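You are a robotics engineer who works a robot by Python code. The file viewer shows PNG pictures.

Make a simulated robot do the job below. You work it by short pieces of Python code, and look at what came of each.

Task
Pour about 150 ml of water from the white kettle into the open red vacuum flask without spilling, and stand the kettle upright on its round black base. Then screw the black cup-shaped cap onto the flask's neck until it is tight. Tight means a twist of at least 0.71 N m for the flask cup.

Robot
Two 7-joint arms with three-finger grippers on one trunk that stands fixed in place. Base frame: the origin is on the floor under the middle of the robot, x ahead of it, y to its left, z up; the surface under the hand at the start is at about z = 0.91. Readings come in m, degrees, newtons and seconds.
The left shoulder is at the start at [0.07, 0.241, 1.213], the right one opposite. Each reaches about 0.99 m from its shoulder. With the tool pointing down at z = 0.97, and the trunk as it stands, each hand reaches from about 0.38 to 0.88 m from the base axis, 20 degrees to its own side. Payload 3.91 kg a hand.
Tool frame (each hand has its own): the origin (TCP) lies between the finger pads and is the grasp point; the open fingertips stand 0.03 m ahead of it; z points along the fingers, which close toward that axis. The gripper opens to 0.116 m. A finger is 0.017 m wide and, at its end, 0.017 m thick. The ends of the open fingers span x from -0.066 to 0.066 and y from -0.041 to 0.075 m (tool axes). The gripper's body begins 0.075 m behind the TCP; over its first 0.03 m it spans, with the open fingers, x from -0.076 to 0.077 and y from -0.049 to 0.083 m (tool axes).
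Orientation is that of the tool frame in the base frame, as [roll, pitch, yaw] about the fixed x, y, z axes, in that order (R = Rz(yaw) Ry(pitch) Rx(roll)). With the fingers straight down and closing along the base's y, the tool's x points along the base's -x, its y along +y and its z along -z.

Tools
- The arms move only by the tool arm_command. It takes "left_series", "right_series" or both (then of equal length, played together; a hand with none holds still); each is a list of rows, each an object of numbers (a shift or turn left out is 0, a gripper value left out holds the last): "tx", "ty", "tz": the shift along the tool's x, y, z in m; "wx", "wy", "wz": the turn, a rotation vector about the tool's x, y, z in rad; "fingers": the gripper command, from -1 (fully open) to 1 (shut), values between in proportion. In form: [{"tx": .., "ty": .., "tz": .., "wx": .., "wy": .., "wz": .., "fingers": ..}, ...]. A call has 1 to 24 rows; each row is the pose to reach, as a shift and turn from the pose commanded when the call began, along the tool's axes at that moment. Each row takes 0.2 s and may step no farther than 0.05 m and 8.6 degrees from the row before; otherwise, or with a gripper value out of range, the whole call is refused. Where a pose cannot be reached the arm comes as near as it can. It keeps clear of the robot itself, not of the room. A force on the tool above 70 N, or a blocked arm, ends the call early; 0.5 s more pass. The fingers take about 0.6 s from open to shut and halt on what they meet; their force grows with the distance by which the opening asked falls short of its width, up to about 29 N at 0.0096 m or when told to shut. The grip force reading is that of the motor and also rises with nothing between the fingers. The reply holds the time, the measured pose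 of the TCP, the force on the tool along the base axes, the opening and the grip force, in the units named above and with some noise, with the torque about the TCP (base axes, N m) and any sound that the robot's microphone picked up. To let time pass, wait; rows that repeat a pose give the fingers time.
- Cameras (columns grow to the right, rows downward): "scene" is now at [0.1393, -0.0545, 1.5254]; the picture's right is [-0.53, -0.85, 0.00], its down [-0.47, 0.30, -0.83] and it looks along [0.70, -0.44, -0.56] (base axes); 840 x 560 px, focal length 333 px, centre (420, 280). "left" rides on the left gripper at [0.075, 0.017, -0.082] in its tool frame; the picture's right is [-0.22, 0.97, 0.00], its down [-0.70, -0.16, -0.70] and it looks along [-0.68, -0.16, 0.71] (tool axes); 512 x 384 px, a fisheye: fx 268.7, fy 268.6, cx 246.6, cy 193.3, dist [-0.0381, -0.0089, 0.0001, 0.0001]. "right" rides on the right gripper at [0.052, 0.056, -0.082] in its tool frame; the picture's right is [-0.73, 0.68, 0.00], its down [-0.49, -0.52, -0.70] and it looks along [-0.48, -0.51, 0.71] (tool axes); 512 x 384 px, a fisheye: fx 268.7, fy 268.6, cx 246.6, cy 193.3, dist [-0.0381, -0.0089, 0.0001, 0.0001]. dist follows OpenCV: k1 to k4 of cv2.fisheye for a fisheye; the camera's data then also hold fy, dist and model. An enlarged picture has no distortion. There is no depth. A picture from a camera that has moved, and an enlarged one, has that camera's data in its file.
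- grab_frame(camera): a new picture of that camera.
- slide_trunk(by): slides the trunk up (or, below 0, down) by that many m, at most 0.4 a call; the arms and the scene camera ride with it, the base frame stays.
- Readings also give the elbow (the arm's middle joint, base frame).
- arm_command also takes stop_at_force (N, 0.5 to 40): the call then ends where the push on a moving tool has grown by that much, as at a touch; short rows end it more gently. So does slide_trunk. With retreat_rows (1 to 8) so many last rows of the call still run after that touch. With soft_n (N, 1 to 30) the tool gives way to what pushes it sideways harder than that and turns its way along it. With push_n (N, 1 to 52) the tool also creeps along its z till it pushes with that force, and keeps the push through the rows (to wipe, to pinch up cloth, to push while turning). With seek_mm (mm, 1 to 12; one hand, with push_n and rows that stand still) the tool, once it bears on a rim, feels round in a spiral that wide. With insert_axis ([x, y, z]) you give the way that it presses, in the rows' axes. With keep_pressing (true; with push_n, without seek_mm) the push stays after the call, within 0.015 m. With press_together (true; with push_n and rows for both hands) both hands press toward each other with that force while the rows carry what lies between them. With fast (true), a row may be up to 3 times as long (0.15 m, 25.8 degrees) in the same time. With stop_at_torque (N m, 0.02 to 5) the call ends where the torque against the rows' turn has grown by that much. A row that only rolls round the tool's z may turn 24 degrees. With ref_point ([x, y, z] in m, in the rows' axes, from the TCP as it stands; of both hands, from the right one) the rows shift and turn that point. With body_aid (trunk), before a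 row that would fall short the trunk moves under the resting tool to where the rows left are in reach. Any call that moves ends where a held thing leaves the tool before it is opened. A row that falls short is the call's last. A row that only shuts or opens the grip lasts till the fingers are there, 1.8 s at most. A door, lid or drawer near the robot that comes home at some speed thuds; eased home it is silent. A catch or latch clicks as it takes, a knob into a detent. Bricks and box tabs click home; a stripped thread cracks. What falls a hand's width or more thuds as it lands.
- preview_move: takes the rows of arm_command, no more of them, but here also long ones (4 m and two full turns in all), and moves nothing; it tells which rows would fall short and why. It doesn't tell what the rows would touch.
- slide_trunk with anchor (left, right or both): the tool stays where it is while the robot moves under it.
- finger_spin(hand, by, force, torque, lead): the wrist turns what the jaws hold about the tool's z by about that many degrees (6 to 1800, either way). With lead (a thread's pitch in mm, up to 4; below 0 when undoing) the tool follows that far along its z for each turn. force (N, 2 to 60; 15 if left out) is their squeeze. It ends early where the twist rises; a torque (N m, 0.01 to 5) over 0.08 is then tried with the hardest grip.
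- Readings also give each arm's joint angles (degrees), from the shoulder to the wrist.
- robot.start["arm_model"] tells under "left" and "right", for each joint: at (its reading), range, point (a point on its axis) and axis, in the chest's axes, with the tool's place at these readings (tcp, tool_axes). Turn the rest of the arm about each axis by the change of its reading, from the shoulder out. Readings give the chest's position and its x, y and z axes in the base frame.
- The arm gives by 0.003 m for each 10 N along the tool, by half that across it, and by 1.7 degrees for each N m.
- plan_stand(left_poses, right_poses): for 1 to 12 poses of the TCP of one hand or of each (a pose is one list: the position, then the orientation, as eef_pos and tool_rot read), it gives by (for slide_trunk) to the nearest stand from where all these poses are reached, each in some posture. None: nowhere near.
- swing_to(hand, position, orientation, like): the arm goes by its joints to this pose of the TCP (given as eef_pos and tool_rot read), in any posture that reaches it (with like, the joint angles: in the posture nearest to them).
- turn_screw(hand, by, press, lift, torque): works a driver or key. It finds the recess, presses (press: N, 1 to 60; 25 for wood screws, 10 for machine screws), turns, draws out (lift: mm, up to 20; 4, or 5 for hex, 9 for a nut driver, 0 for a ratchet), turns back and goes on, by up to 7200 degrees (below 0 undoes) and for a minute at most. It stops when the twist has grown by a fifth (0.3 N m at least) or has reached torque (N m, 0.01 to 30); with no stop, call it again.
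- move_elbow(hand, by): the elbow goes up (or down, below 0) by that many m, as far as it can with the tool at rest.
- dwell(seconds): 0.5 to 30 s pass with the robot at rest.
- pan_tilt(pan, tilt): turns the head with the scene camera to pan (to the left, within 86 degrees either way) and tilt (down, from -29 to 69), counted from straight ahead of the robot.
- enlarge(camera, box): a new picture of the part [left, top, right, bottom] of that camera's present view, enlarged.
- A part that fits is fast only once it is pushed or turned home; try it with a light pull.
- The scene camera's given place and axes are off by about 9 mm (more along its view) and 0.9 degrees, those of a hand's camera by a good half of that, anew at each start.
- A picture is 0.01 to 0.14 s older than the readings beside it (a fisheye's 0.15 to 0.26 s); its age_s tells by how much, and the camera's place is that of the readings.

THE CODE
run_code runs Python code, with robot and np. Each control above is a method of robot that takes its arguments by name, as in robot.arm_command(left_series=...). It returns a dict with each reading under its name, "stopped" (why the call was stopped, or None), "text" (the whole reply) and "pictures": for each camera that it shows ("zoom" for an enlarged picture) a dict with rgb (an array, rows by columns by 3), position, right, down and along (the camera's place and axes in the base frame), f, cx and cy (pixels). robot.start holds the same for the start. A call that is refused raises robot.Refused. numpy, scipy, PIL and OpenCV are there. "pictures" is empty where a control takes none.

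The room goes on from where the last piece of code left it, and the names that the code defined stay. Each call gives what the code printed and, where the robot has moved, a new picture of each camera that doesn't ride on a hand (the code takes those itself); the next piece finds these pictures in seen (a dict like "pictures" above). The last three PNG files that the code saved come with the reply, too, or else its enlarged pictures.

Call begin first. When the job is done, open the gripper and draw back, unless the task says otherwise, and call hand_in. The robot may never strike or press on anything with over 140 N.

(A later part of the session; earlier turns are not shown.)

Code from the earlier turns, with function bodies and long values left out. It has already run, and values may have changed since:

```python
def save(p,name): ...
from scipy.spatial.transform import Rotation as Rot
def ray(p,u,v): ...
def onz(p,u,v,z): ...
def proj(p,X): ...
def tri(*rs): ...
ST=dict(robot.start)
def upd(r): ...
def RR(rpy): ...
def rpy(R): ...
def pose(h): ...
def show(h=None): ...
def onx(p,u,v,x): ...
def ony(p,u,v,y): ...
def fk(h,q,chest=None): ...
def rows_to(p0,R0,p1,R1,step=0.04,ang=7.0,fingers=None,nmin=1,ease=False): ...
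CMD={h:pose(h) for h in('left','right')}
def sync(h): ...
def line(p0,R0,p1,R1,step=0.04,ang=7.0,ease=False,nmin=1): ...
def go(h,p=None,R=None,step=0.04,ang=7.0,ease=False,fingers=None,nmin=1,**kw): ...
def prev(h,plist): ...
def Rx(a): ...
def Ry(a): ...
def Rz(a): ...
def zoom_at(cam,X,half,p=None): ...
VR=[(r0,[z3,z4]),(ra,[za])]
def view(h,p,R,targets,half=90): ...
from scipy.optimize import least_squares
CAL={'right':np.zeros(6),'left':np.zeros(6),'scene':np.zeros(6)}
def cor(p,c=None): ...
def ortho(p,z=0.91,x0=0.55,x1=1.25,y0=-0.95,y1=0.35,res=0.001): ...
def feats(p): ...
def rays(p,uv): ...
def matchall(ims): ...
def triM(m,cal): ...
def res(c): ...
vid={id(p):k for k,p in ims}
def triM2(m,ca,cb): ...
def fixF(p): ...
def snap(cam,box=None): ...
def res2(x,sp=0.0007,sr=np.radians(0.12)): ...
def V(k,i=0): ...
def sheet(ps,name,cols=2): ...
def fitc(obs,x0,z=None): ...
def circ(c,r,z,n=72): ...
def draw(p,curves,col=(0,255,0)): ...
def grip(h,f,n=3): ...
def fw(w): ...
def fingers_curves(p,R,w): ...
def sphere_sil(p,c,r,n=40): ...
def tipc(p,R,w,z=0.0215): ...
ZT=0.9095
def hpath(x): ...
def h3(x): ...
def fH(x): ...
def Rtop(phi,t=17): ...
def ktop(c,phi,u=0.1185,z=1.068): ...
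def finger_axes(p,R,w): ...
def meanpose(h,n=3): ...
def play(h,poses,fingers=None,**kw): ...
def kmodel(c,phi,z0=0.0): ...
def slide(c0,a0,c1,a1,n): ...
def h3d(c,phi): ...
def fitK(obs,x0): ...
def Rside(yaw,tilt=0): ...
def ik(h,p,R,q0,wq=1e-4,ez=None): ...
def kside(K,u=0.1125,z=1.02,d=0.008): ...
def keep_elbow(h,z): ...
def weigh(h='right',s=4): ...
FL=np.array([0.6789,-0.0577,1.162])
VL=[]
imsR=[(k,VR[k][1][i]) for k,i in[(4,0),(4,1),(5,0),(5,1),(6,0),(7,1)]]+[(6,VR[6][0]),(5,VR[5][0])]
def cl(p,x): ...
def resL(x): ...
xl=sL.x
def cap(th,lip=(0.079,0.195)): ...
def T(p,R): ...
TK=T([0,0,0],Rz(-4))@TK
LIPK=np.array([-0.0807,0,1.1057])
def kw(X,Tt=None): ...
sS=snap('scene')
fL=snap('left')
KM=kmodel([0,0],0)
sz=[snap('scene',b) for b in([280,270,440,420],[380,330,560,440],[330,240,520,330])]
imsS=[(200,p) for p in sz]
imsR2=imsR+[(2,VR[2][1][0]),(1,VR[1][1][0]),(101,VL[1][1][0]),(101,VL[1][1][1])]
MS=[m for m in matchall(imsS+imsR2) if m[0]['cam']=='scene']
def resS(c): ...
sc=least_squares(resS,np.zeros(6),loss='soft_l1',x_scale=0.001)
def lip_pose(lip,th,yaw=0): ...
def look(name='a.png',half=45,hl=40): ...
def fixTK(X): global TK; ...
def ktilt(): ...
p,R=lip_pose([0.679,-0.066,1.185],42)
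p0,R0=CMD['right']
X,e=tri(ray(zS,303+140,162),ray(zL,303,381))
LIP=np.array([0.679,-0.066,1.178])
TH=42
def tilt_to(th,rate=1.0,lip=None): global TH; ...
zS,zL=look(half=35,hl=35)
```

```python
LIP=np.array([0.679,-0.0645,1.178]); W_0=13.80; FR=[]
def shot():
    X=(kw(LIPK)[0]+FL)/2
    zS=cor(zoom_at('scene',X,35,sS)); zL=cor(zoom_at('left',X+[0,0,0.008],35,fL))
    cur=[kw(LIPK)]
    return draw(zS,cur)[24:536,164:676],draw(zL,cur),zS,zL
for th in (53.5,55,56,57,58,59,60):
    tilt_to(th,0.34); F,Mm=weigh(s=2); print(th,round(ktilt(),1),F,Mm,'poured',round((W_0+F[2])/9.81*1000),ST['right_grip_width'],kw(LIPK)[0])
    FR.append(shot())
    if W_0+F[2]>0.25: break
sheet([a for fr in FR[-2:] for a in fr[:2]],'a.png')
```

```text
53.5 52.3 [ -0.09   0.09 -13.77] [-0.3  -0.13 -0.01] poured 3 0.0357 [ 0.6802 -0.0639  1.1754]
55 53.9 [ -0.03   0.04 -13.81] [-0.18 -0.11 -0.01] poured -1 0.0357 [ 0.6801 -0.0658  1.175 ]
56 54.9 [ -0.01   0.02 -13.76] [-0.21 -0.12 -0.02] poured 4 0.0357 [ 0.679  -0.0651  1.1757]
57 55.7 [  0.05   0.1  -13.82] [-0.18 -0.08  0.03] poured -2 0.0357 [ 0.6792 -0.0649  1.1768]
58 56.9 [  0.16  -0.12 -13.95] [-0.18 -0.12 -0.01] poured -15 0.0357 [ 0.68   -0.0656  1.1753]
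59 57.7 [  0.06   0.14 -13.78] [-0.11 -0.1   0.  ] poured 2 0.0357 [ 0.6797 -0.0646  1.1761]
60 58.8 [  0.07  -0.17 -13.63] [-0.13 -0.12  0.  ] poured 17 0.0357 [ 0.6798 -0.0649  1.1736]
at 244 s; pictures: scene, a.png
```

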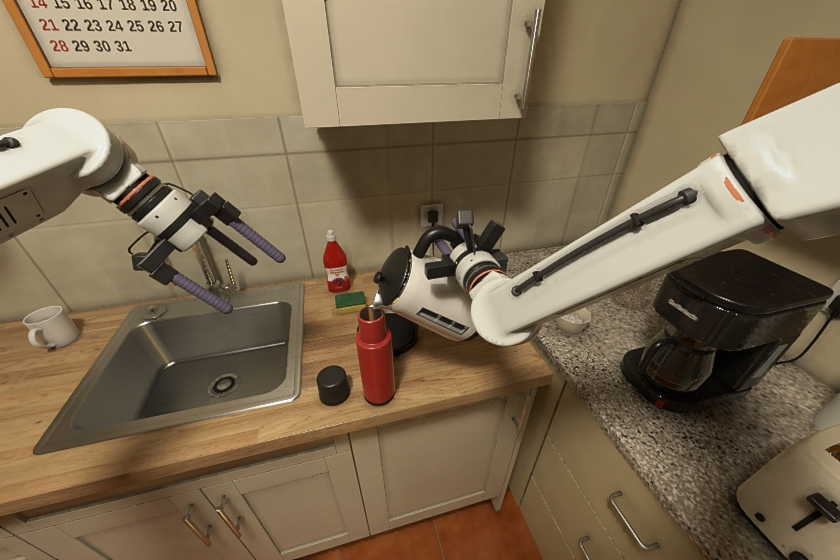

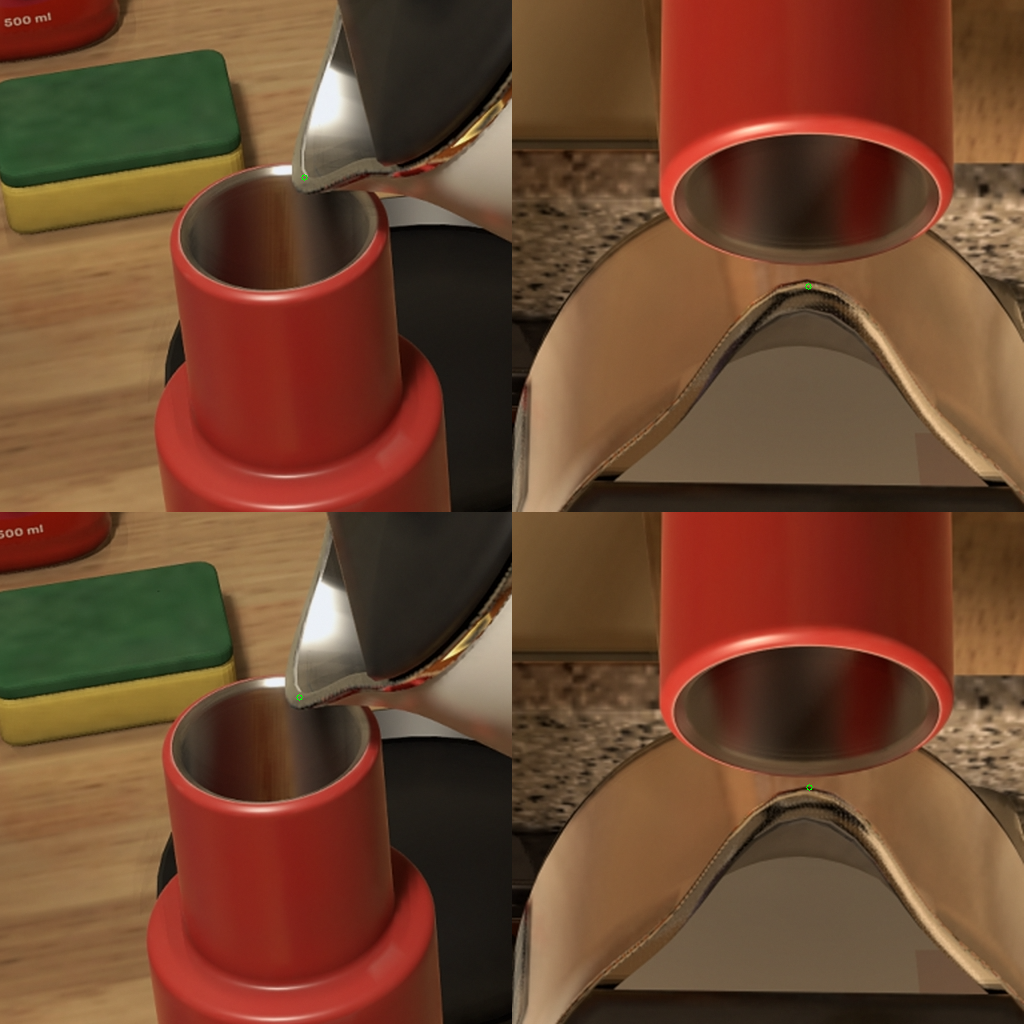

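```python
LIP=np.array([0.6785,-0.0645,1.180])
for th in (61,62,63,64,65,66):
    tilt_to(th,0.25); FR.append(shot()); F,Mm=weigh(s=2.5); print(th,round(ktilt(),1),F,Mm,'poured',round((W_0+F[2])/9.81*1000),ST['right_grip_width'],kw(LIPK)[0])
    FR.append(shot())
    if W_0+F[2]>0.25: break
sheet([a for fr in FR[-2:] for a in fr[:2]],'a.png')
```

```text
61 59.6 [  0.05  -0.16 -13.68] [-0.08 -0.14  0.01] poured 12 0.0357 [ 0.6784 -0.064   1.1791]
62 60.7 [ -0.05   0.01 -13.76] [-0.03 -0.11  0.01] poured 4 0.0357 [ 0.6771 -0.0647  1.1768]
63 61.7 [ -0.14  -0.18 -13.71] [-0.03 -0.12 -0.01] poured 9 0.0357 [ 0.6783 -0.0652  1.1772]
64 62.8 [  0.02   0.02 -13.79] [ 0.03 -0.09  0.01] poured 1 0.0357 [ 0.6787 -0.064   1.1782]
65 63.8 [  0.05   0.12 -13.72] [ 0.02 -0.08 -0.01] poured 8 0.0357 [ 0.677  -0.0643  1.1774]
66 64.8 [ -0.06   0.06 -13.7 ] [ 0.05 -0.1   0.02] poured 10 0.0357 [ 0.6786 -0.0639  1.1774]
at 270 s; pictures: scene, a.png
```

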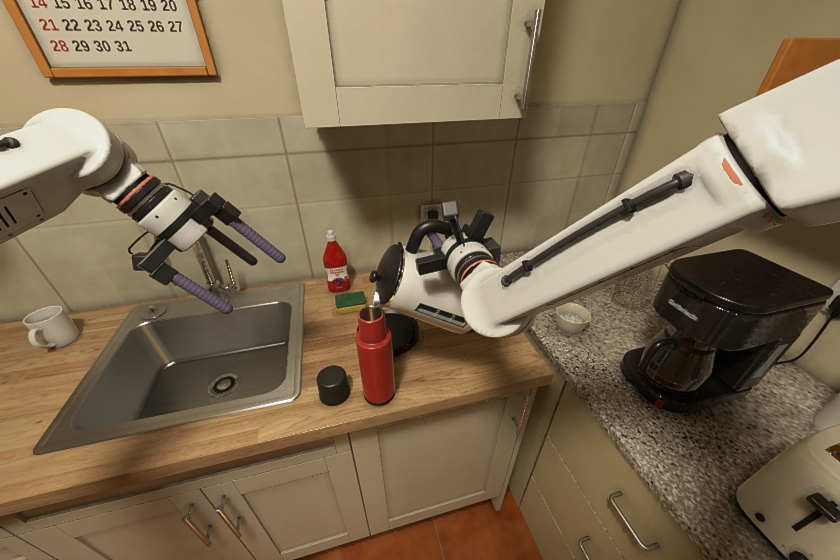

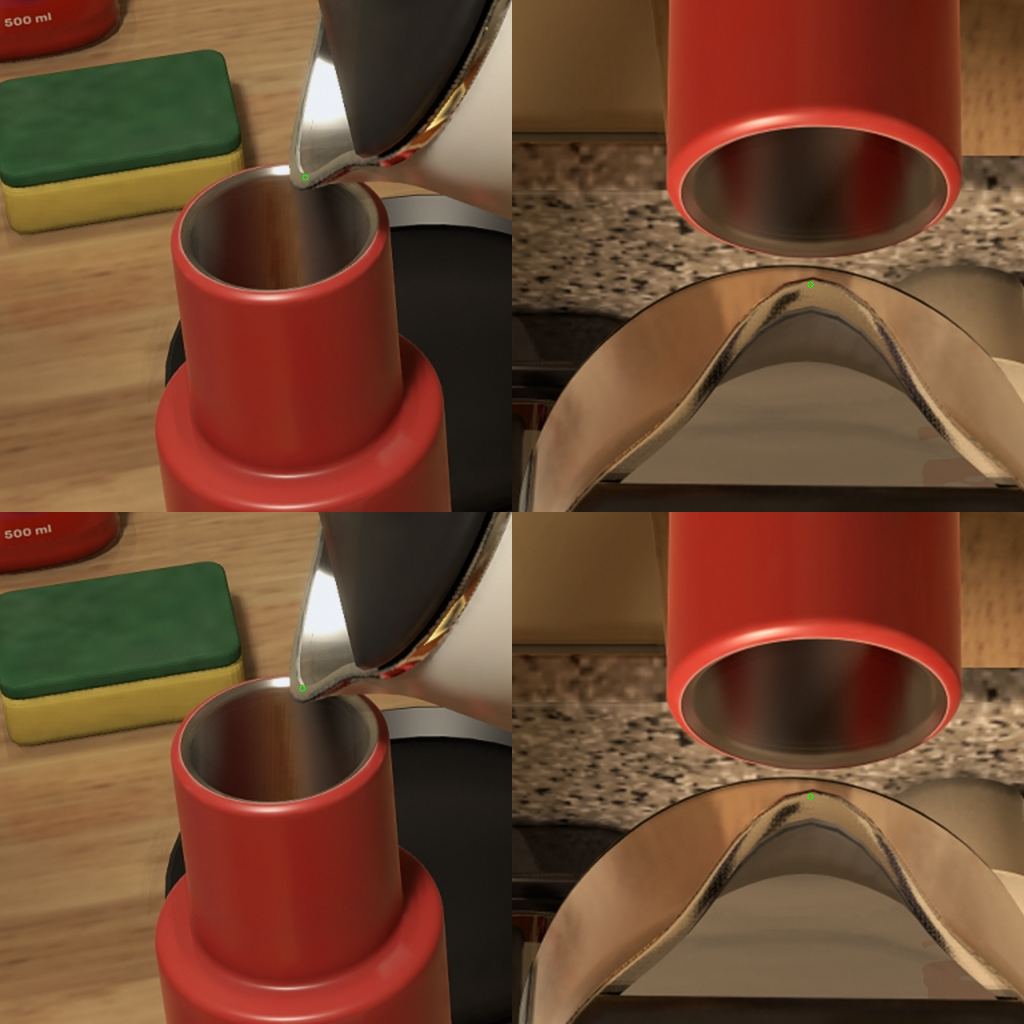

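```python
W_0=13.77
for th in (67,68,69,70,71,72):
    tilt_to(th,0.25); FR.append(shot()); F,Mm=weigh(s=2.5); print(th,round(ktilt(),1),F,Mm,'poured',round((W_0+F[2])/9.81*1000),ST['right_grip_width'],kw(LIPK)[0])
    FR.append(shot())
    if W_0+F[2]>0.22: break
sheet([a for fr in FR[-2:] for a in fr[:2]],'a.png')
```

```text
67 65.7 [  0.01   0.03 -13.68] [ 0.12 -0.1   0.  ] poured 9 0.0357 [ 0.6779 -0.0636  1.1773]
68 66.8 [  0.01  -0.04 -13.71] [ 0.13 -0.11  0.01] poured 6 0.0357 [ 0.6769 -0.0642  1.1776]
69 67.8 [ -0.08  -0.08 -13.77] [ 0.17 -0.12 -0.04] poured 0 0.0357 [ 0.6785 -0.0641  1.1779]
70 68.6 [  0.15   0.23 -13.94] [ 0.19 -0.15  0.03] poured -17 0.0357 [ 0.6793 -0.0626  1.1782]
71 69.7 [  0.04   0.16 -13.77] [ 0.23 -0.09  0.01] poured 0 0.0357 [ 0.6777 -0.0632  1.1789]
72 70.5 [ -0.13   0.   -13.88] [ 0.24 -0.11  0.01] poured -11 0.0357 [ 0.6777 -0.0619  1.1798]
at 297 s; pictures: scene, a.png
```

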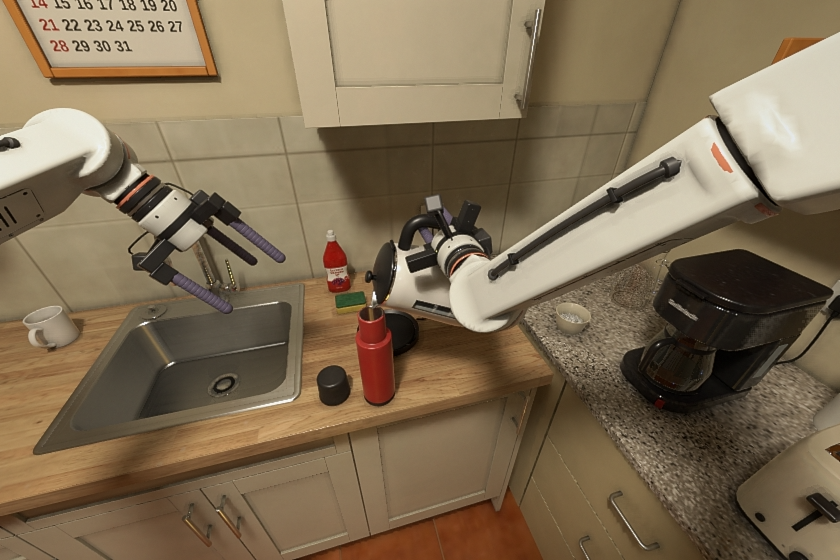

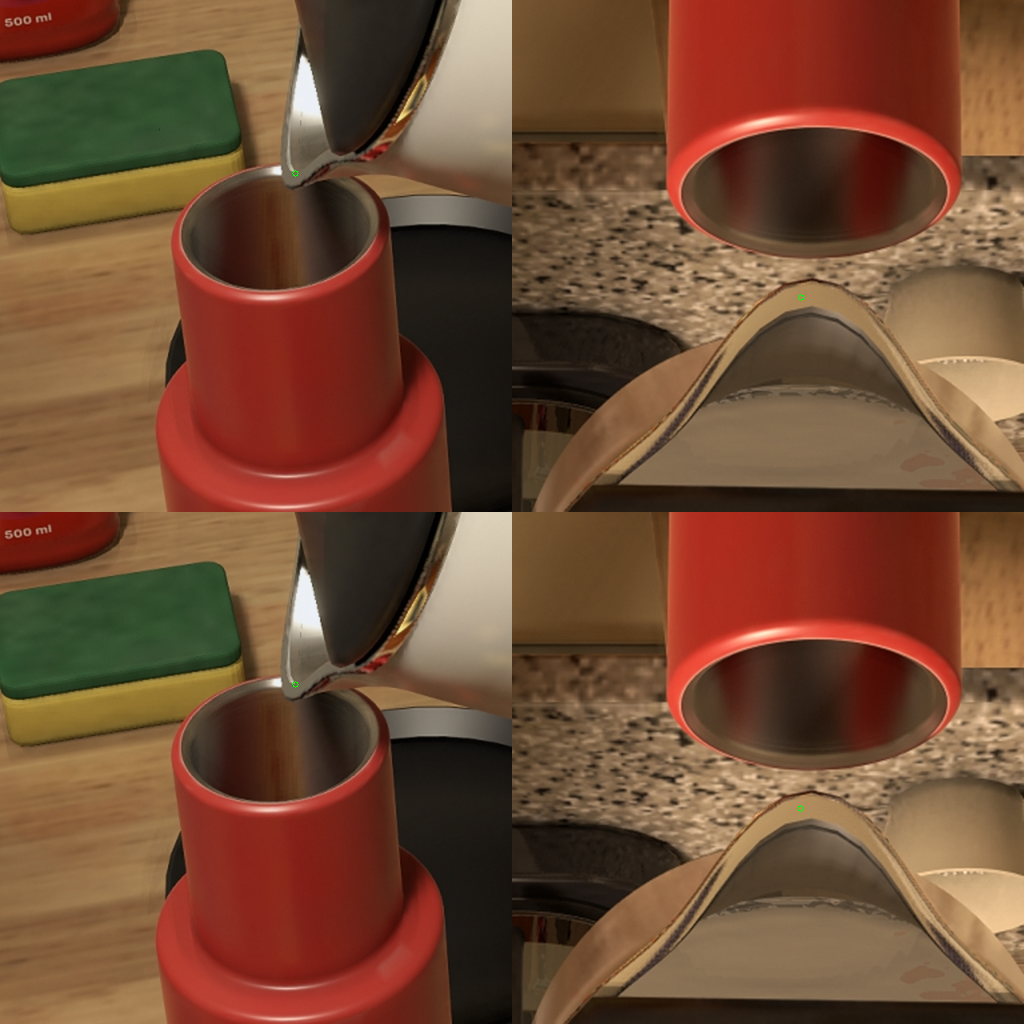

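```python
LIP=np.array([0.679,-0.0675,1.179]); W_0=13.78
for th in (72.7,73.4,74.1,74.8,75.5,76.2):
    tilt_to(th,0.2); FR.append(shot()); F,Mm=weigh(s=2.5); print(th,round(ktilt(),1),F,Mm,'poured',round((W_0+F[2])/9.81*1000),ST['right_grip_width'],kw(LIPK)[0])
    FR.append(shot())
    if W_0+F[2]>0.2: break
sheet([a for fr in FR[-2:] for a in fr[:2]],'a.png')
```

```text
72.7 71.6 [ -0.05   0.08 -13.83] [ 0.29 -0.12 -0.02] poured -5 0.0357 [ 0.6795 -0.0671  1.176 ]
73.4 72.0 [ -0.16   0.02 -13.61] [ 0.26 -0.13  0.04] poured 17 0.0357 [ 0.6775 -0.0667  1.1775]
74.1 73.0 [  0.01   0.08 -13.75] [ 0.33 -0.11  0.03] poured 3 0.0357 [ 0.6785 -0.0676  1.1755]
74.8 73.5 [ -0.11   0.07 -13.82] [ 0.34 -0.14 -0.01] poured -4 0.0357 [ 0.6766 -0.0683  1.176 ]
75.5 74.4 [  0.01   0.06 -13.59] [ 0.33 -0.11 -0.02] poured 19 0.0357 [ 0.6788 -0.0674  1.1758]
76.2 74.9 [ -0.16   0.1  -13.44] [ 0.31 -0.09  0.02] poured 35 0.0357 [ 0.6771 -0.0677  1.1773]
at 329 s; pictures: scene, a.png
```

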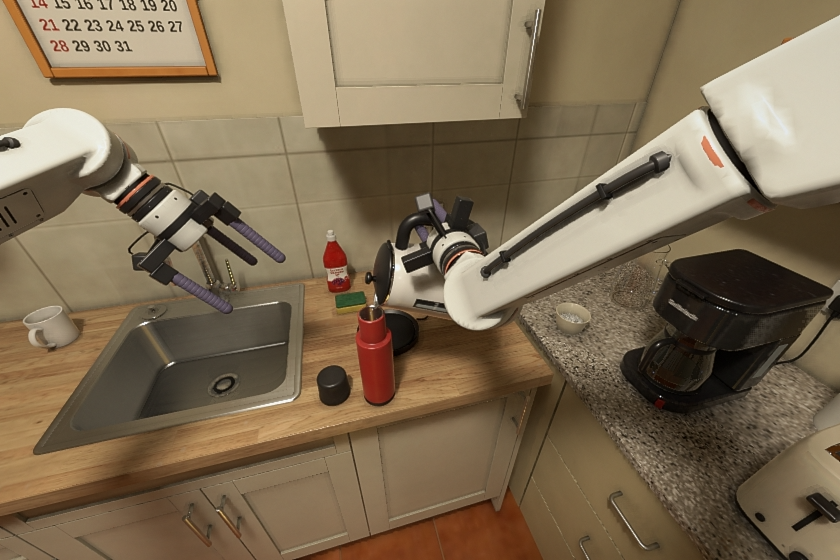

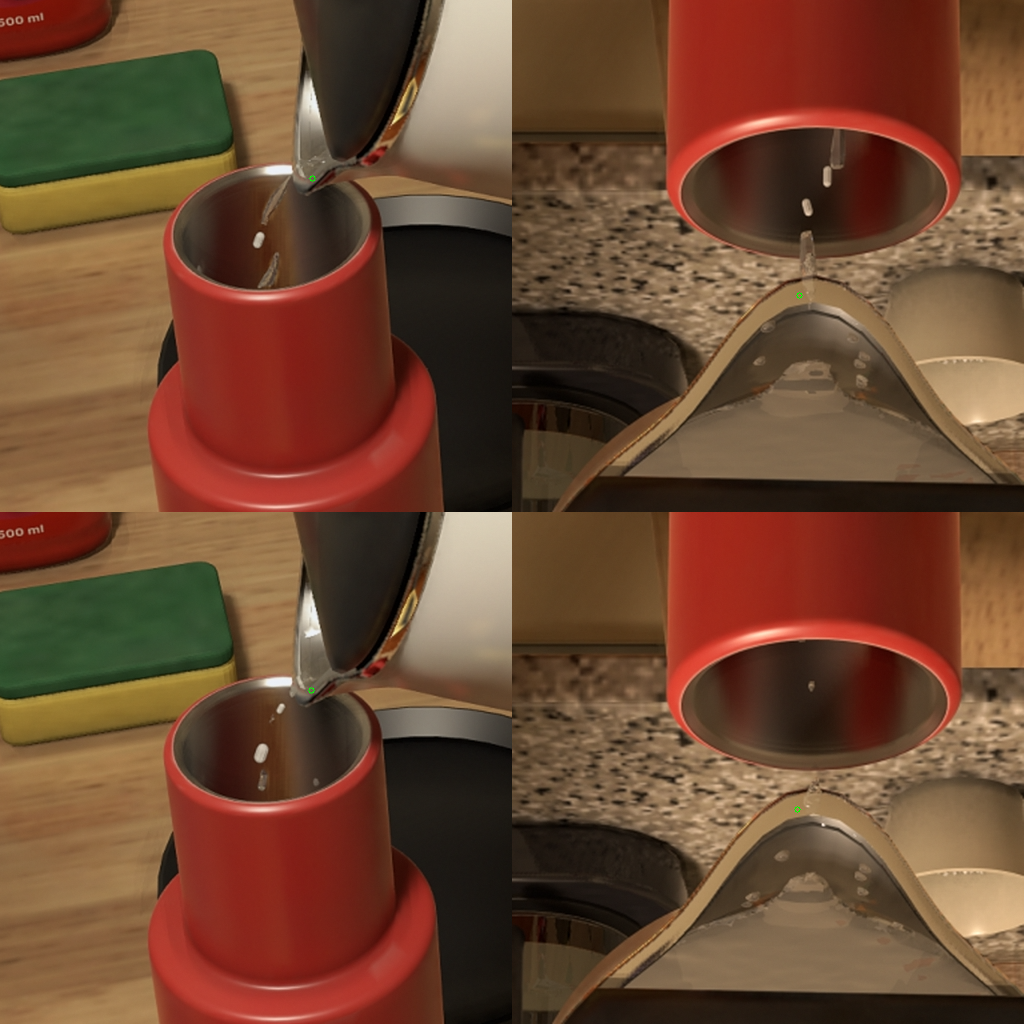

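```python
LOGP=[]
F,Mm=weigh(s=4); print('now',round((W_0+F[2])/9.81*1000))
th=TH
for i in range(7):
    th+=0.6
    tilt_to(th,0.15); FR.append(shot()); F,Mm=weigh(s=3); m=(W_0+F[2])/9.81*1000; LOGP.append((th,m))
    print(round(th,1),round(ktilt(),1),F,Mm,'poured',round(m),ST['right_grip_width'],kw(LIPK)[0])
    if m>92: break
sheet([a for fr in (FR[-3],FR[-1]) for a in fr[:2]],'a.png')
```

```text
now 41
76.8 75.7 [  0.05  -0.04 -13.42] [ 0.33 -0.13  0.02] poured 37 0.0357 [ 0.6782 -0.0673  1.1768]
77.4 76.2 [  0.24  -0.15 -13.21] [ 0.39 -0.12  0.01] poured 58 0.0357 [ 0.6782 -0.0687  1.1757]
78.0 76.5 [ -0.02   0.06 -12.8 ] [ 0.36 -0.12  0.02] poured 100 0.0357 [ 0.6788 -0.0668  1.1774]
at 355 s; pictures: scene, a.png
```

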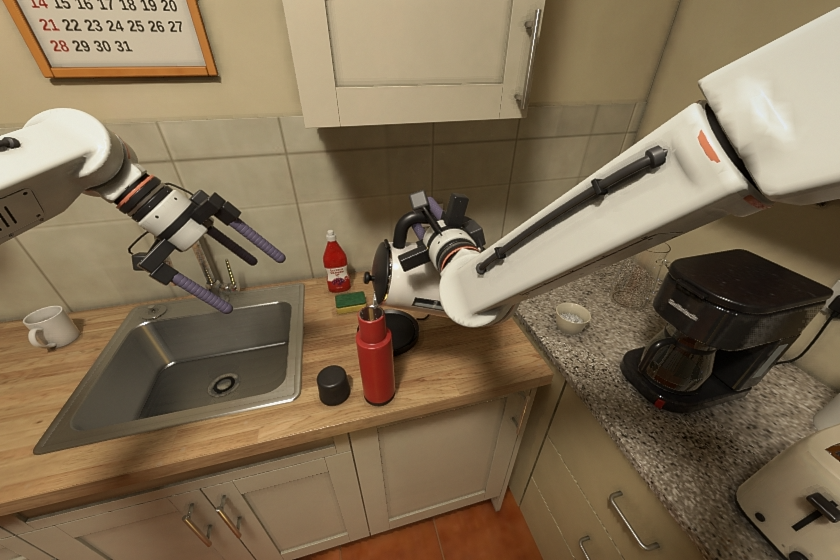

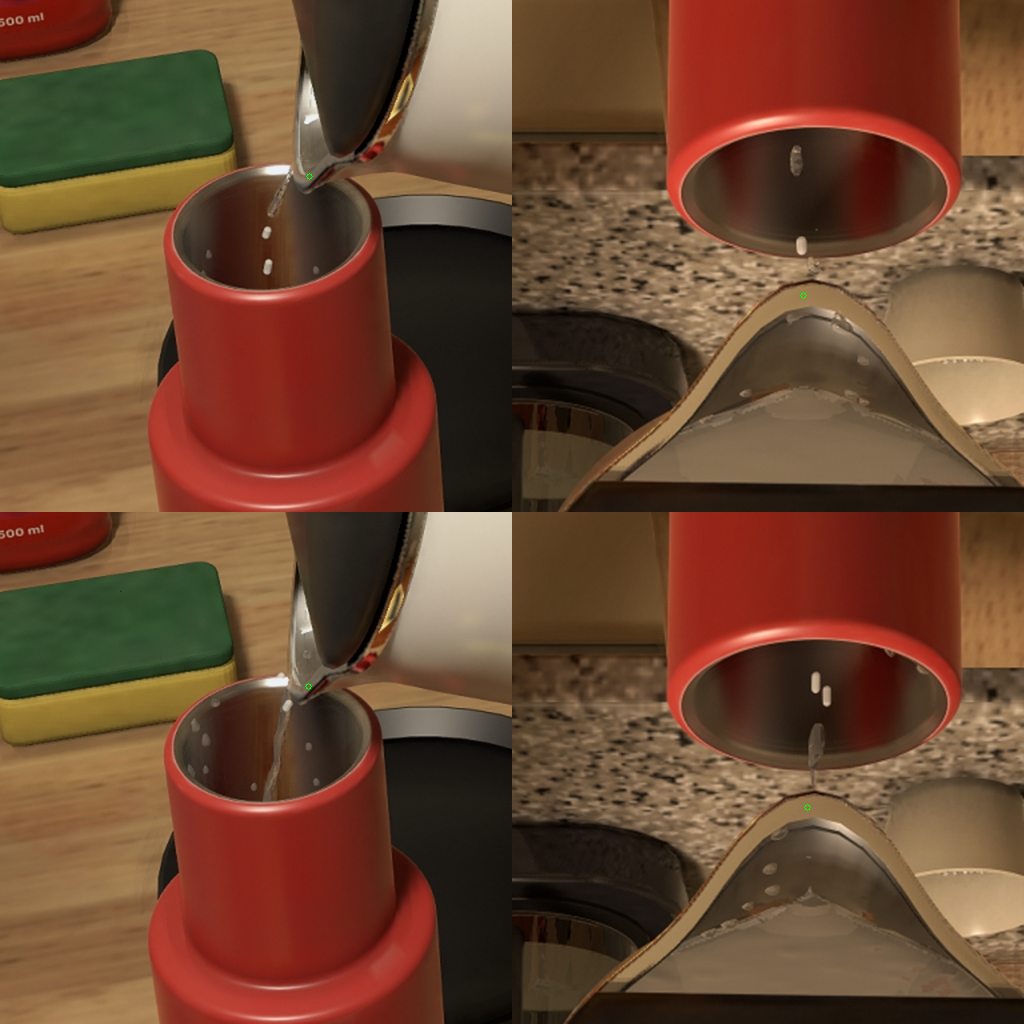

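```python
def ml(s):
    F,Mm=weigh(s=s); return (W_0+F[2])/9.81*1000
a=[ml(5),ml(5)]; print(a); m=np.mean(a)
LIP=np.array([0.679,-0.0675,1.176]); th=TH
for i in range(6):
    if m>124: break
    th+=0.6 if m<105 else 0.45
    tilt_to(th,0.15); FR.append(shot()); robot.dwell(seconds=1.5); m=ml(6); LOGP.append((th,m))
    print(round(th,1),round(ktilt(),1),'poured',round(m),ST['right_grip_width'],kw(LIPK)[0])
FR.append(shot())
sheet([a for fr in (FR[-2],FR[-1]) for a in fr[:2]],'a.png')
```

```text
[np.float64(84.60754332313967), np.float64(100.91743119266057)]
78.6 77.3 poured 97 0.0357 [ 0.6785 -0.068   1.1732]
79.2 78.0 poured 123 0.0357 [ 0.6781 -0.0672  1.1725]
79.6 78.2 poured 127 0.0357 [ 0.6776 -0.0671  1.1746]
at 400 s; pictures: scene, a.png
```

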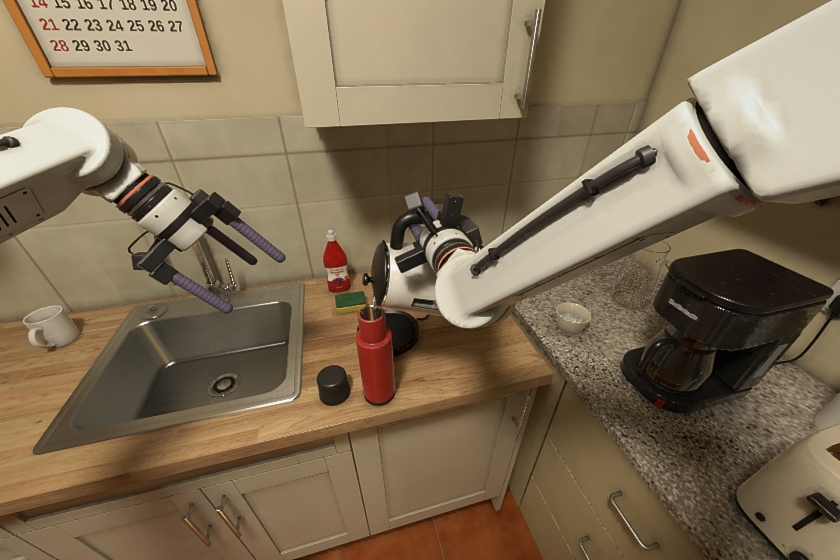

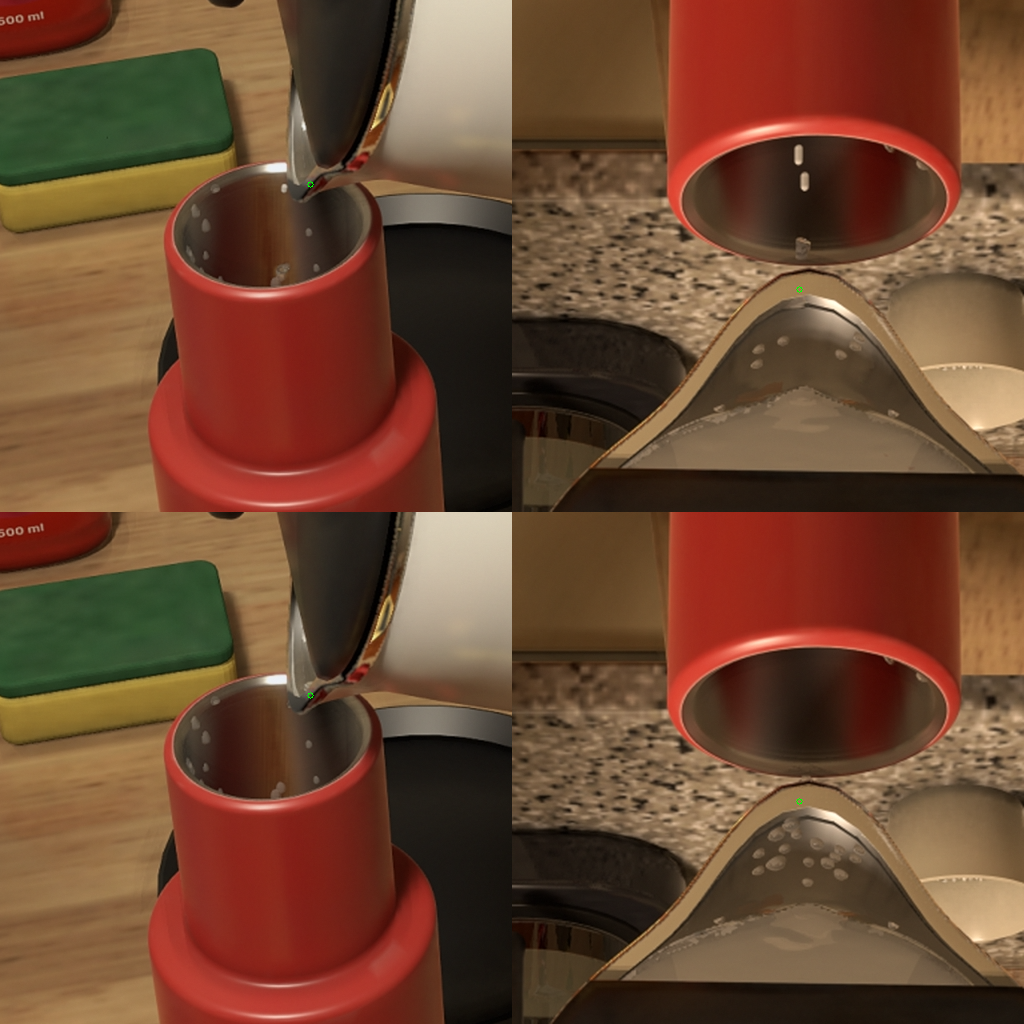

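```python
a=[ml(6),ml(6)]; print(a); m=np.mean(a); th=TH
for i in range(3):
    if m>145: break
    th+=float(np.clip((149-m)/28*0.8,0.15,0.5))
    tilt_to(th,0.15); robot.dwell(seconds=3); a=[ml(6),ml(6)]; m=np.mean(a); LOGP.append((th,m))
    print(round(th,2),round(ktilt(),1),'poured',a,kw(LIPK)[0])
FR.append(shot())
sheet(list(FR[-1][:2]),'a.png')
```

```text
[np.float64(134.55657492354726), np.float64(136.59531090723752)]
80.03 78.8 poured [np.float64(148.82772680937808), np.float64(153.92456676860346)] [ 0.6771 -0.0668  1.1745]
at 429 s; pictures: scene, a.png
```

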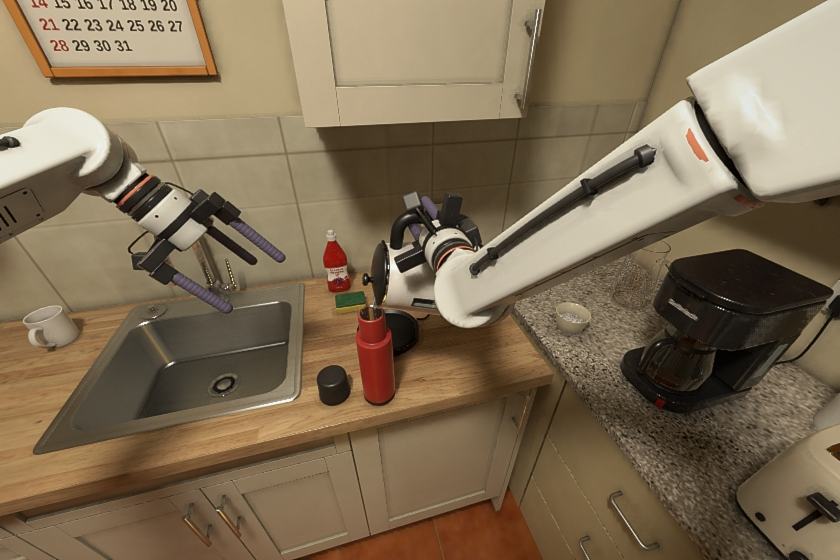

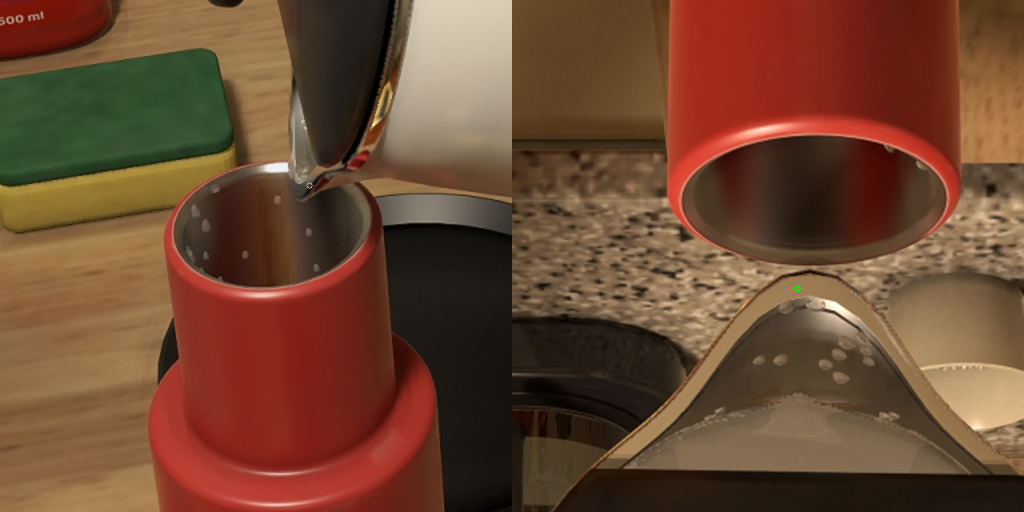

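```python
tilt_to(76,0.4,lip=[0.679,-0.066,1.178]); tilt_to(70,0.6,lip=[0.679,-0.064,1.180]); tilt_to(60,0.8,lip=[0.679,-0.063,1.183])
robot.dwell(seconds=2); a=[ml(8) for i in range(3)]; print(a,np.mean(a)); show('right')
FR.append(shot()); sheet(list(FR[-1][:2]),'a.png')
```

```text
[np.float64(149.84709480122314), np.float64(154.94393476044846), np.float64(165.13761467889898)] 156.64288141352355
right t 463.8 pos [0.6856, -0.2207, 1.3115] rot [90.4, -29.6, 89.6] F [0.1, -0.6, -11.3] M [-0.1, -0.04, -0.02] w 0.0357 gf 25.3 q [158.9, 21.1, 13.1, 129.1, -13.2, 69.3, 73.4] elb [0.2268, -0.3664, 1.5958] stop None
at 464 s; pictures: scene, a.png
```

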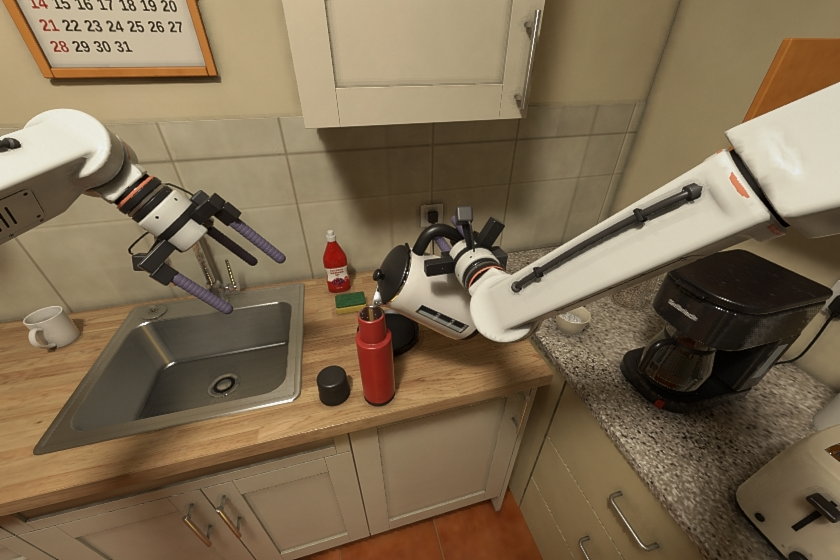

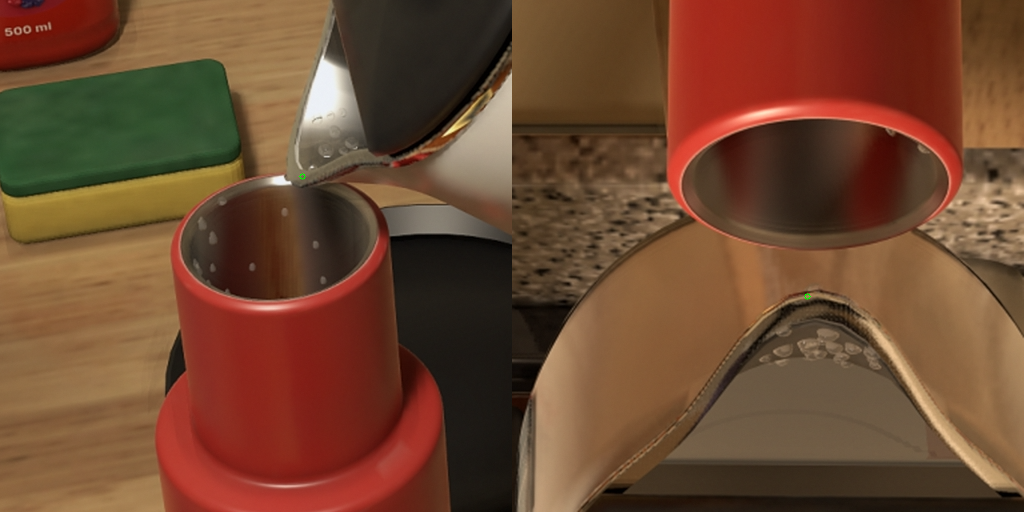

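```python
tilt_to(42,1.2,lip=[0.679,-0.066,1.198])
p,R=lip_pose([0.679,-0.14,1.235],25); p0,R0=CMD['right']; play('right',line(p0,R0,p,R,step=0.008,ang=1.8,ease=True))
p0,R0=CMD['right']; play('right',line(p0,R0,np.array([0.72,-0.38,1.18]),Rside(0,-1),step=0.01,ang=2,ease=True)); print(ml(4)); show('right')
BC=np.array([0.8785,-0.114])
BOT=np.array([0,0,ZT])
def bot_pose(c,z,yaw=10,th=-2):
    R=Rside(yaw,th); bt=(TK@np.r_[BOT,1])[:3]; return np.array([c[0],c[1],z])-R@bt,R
pa=bot_pose([0.84,-0.22],0.99,5); pb=bot_pose(BC,0.96); pc=bot_pose(BC,0.915); print(pa[0],pb[0])
print(prev('right',[pa,pb,pc,(pc[0]-pc[1][:,2]*0.12,pc[1])]))
p0,R0=CMD['right']; play('right',line(p0,R0,*pa,step=0.012,ang=2,ease=True)); show('right')
p0,R0=CMD['right']; play('right',line(p0,R0,*pb,step=0.01,ang=2,ease=True)); print(ml(4)); show('right')
bcur=[circ(BC,0.079,0.921),circ(BC,0.091,0.924)]
zS=cor(zoom_at('scene',[0.88,-0.13,1.03],70)); fL2=snap('left'); 
sheet([draw(zS,[kw(c) for c in KM]+bcur)],'a.png',1); sheet([draw(cor(zoom_at('left',[0.88,-0.12,1.02],75,fL2)),[kw(c) for c in KM]+bcur)],'b.png',1)
```

```text
166.15698267074401
right t 480.7 pos [0.7223, -0.3799, 1.1789] rot [-94.5, -89.1, -85.7] F [0.6, 0.1, -12.8] M [-1.25, -0.09, 0.02] w 0.0357 gf 24.6 q [137.5, 60.8, 17.1, 117.0, -42.8, 59.7, 122.3] elb [0.2206, -0.559, 1.4028] stop None
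[ 0.8571 -0.339   1.1126] [ 0.9059 -0.2311  1.0826]
every row is in reach
right t 486.0 pos [0.8572, -0.3401, 1.1111] rot [-95.1, -88.3, -80.1] F [0.2, 0.1, -12.6] M [-1.2, -0.19, 0.02] w 0.0357 gf 25.0 q [111.6, 42.1, 31.3, 87.9, -47.5, 54.2, 142.5] elb [0.3469, -0.4759, 1.3639] stop None
165.13761467889898
right t 494.7 pos [0.905, -0.2311, 1.0809] rot [-95.3, -88.1, -74.6] F [-0.3, 0.5, -12.6] M [-1.22, -0.29, -0.02] w 0.0357 gf 24.6 q [102.5, 29.0, 36.7, 76.1, -45.3, 52.8, 145.2] elb [0.4023, -0.404, 1.3302] stop None
at 495 s; pictures: scene, a.png, b.png
```

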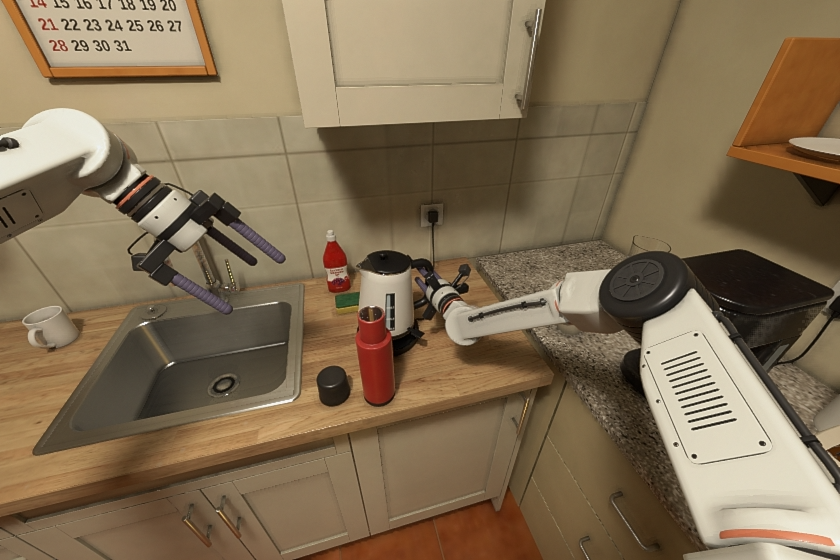

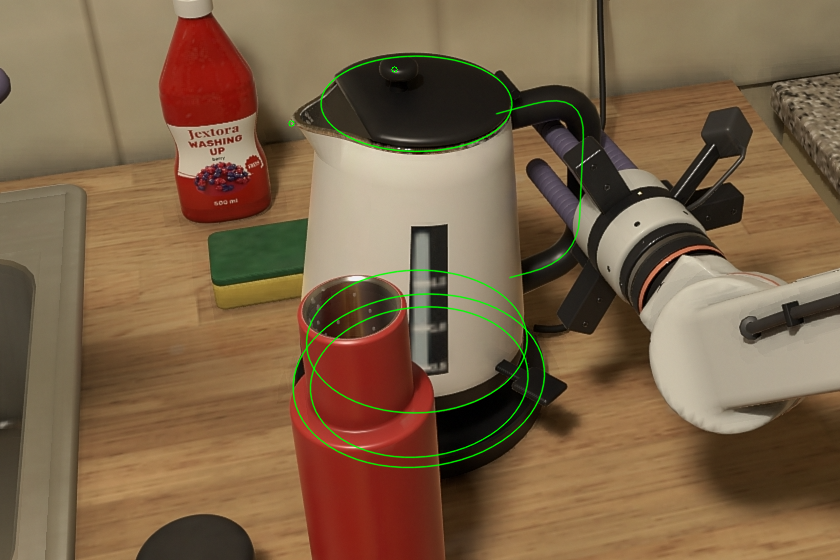

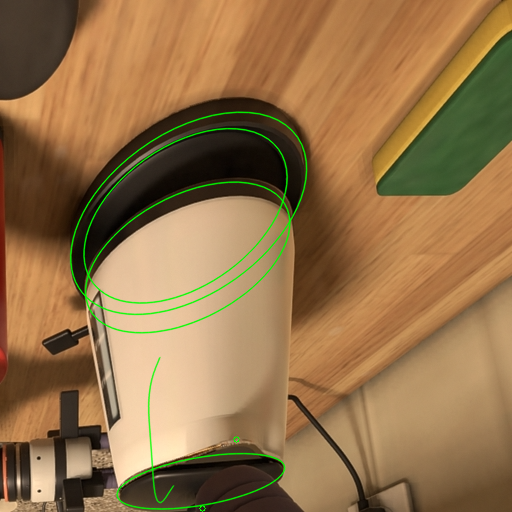

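```python
a=[ml(10) for i in range(3)]; print(a,np.mean(a))
Tm=meanpose('right',3); A=T(*Tm)@TK; print('axis',A[:3,2],'bottom',kw(BOT,T(*Tm)))
def level_to(c,z,dtilt=np.zeros(3)):
    Tm=meanpose('right',2); A=T(*Tm)@TK; ax=A[:3,2]
    Q=Rot.from_rotvec(np.cross(ax,[0,0,1])+dtilt).as_matrix()
    R=Q@Tm[1]; p=np.array([c[0],c[1],z])-R@(TK@np.r_[BOT,1])[:3]
    CMD['right']=Tm; return go('right',p,R,step=0.003,ang=0.6)
level_to(BC,0.938); Tm=meanpose('right',2); A=T(*Tm)@TK; print('axis',A[:3,2],'bottom',kw(BOT,T(*Tm)))
fL2=snap('left'); zL=cor(zoom_at('left',[0.87,-0.09,0.935],48,fL2)); zS=cor(zoom_at('scene',[0.85,-0.14,0.93],32)); fR=snap('right'); zR=cor(zoom_at('right',[0.88,-0.18,0.93],75,fR))
cur=[kw(circ([0,0],0.078,ZT+0.002),T(*Tm))]+bcur
sheet([zL,draw(zL,cur),zR,draw(zR,cur)],'a.png'); sheet([draw(zS,cur)],'b.png',1)
```

```text
[np.float64(161.06014271151886), np.float64(162.0795107033639), np.float64(161.06014271151886)] 161.39993204213388
axis [ 0.0109 -0.0556  0.9984] bottom [[ 0.8777 -0.1144  0.9579]]
axis [ 0.0002 -0.001   1.    ] bottom [[ 0.8803 -0.1144  0.9371]]
at 530 s; pictures: scene, a.png, b.png
```

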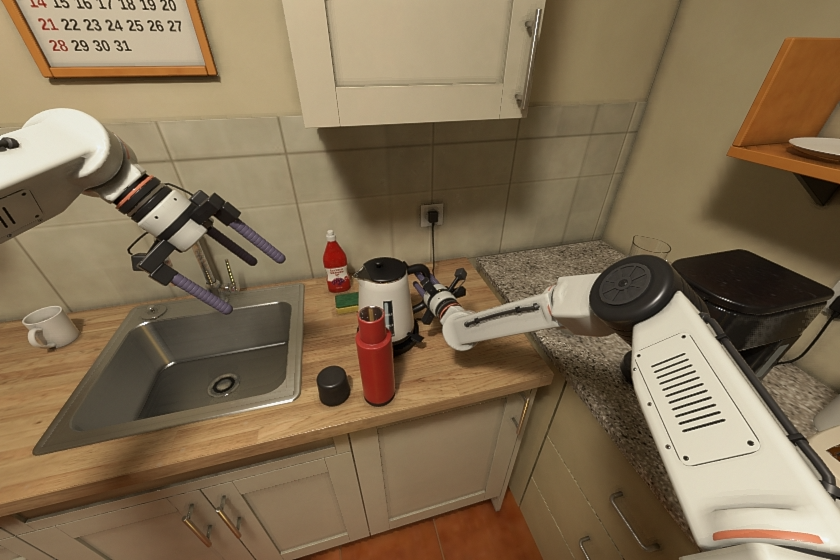

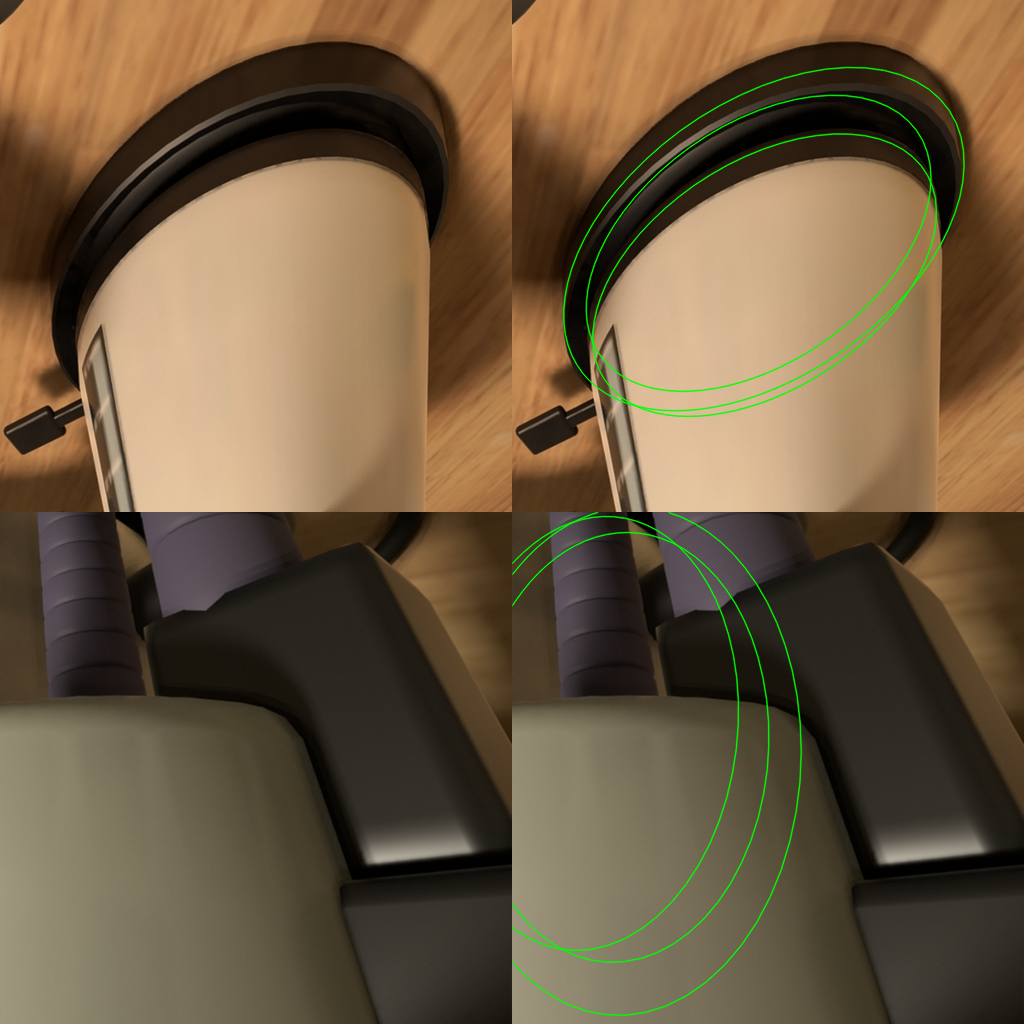

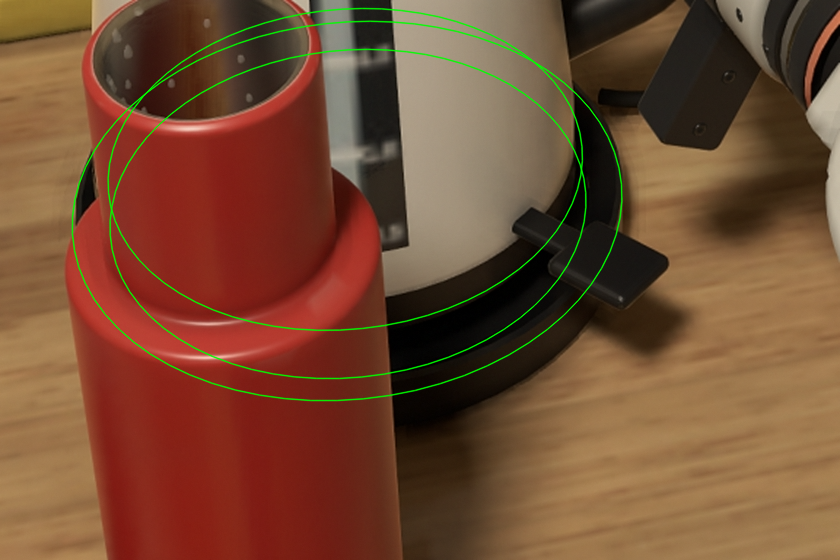

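```python
print(fitc([(zL,[(340,42),(420,72),(200,91),(90,197),(52,300)]),(V(6,0),[(262,113),(180,133),(340,130)]),(V(7,1),[(225,146),(140,175)]),(V(4,1),[(330,216)])],[.88,-.11,.09],z=ZT))
CMD['right']=Tm; p0,R0=Tm; p0=p0+[BC[0]-0.8803,0,0]
for dz in np.arange(0.004,0.030,0.002):
    go('right',p0-[0,0,dz],R0,step=0.002); F,Mm=weigh(s=0.6); print(round(dz,3),kw(BOT)[0],F,Mm)
    if F[2]>-9.5: break
```

```text
(array([ 0.8808, -0.1169,  0.0921]), array([ 0.7, -0.4, -1.7, -2.7, -0.6,  0.7, -0.9,  4. ,  1.8, -1.5,  0.6]))
0.004 [ 0.8775 -0.1137  0.9335] [ -0.2    0.38 -12.21] [-1.17 -0.31  0.01]
0.006 [ 0.8757 -0.1137  0.9317] [ -0.17  -0.33 -12.3 ] [-1.19 -0.27  0.02]
0.008 [ 0.8767 -0.1139  0.932 ] [  0.25   0.04 -11.99] [-1.17 -0.31  0.01]
0.01 [ 0.8762 -0.114   0.9295] [  0.35  -0.03 -12.59] [-1.17 -0.31  0.01]
0.012 [ 0.8773 -0.1145  0.9261] [  0.     0.06 -11.58] [-1.18 -0.28  0.02]
0.014 [ 0.8775 -0.1138  0.9263] [-0.38 -0.88 -6.09] [-1.01 -0.3   0.  ]
at 538 s; pictures: scene
```

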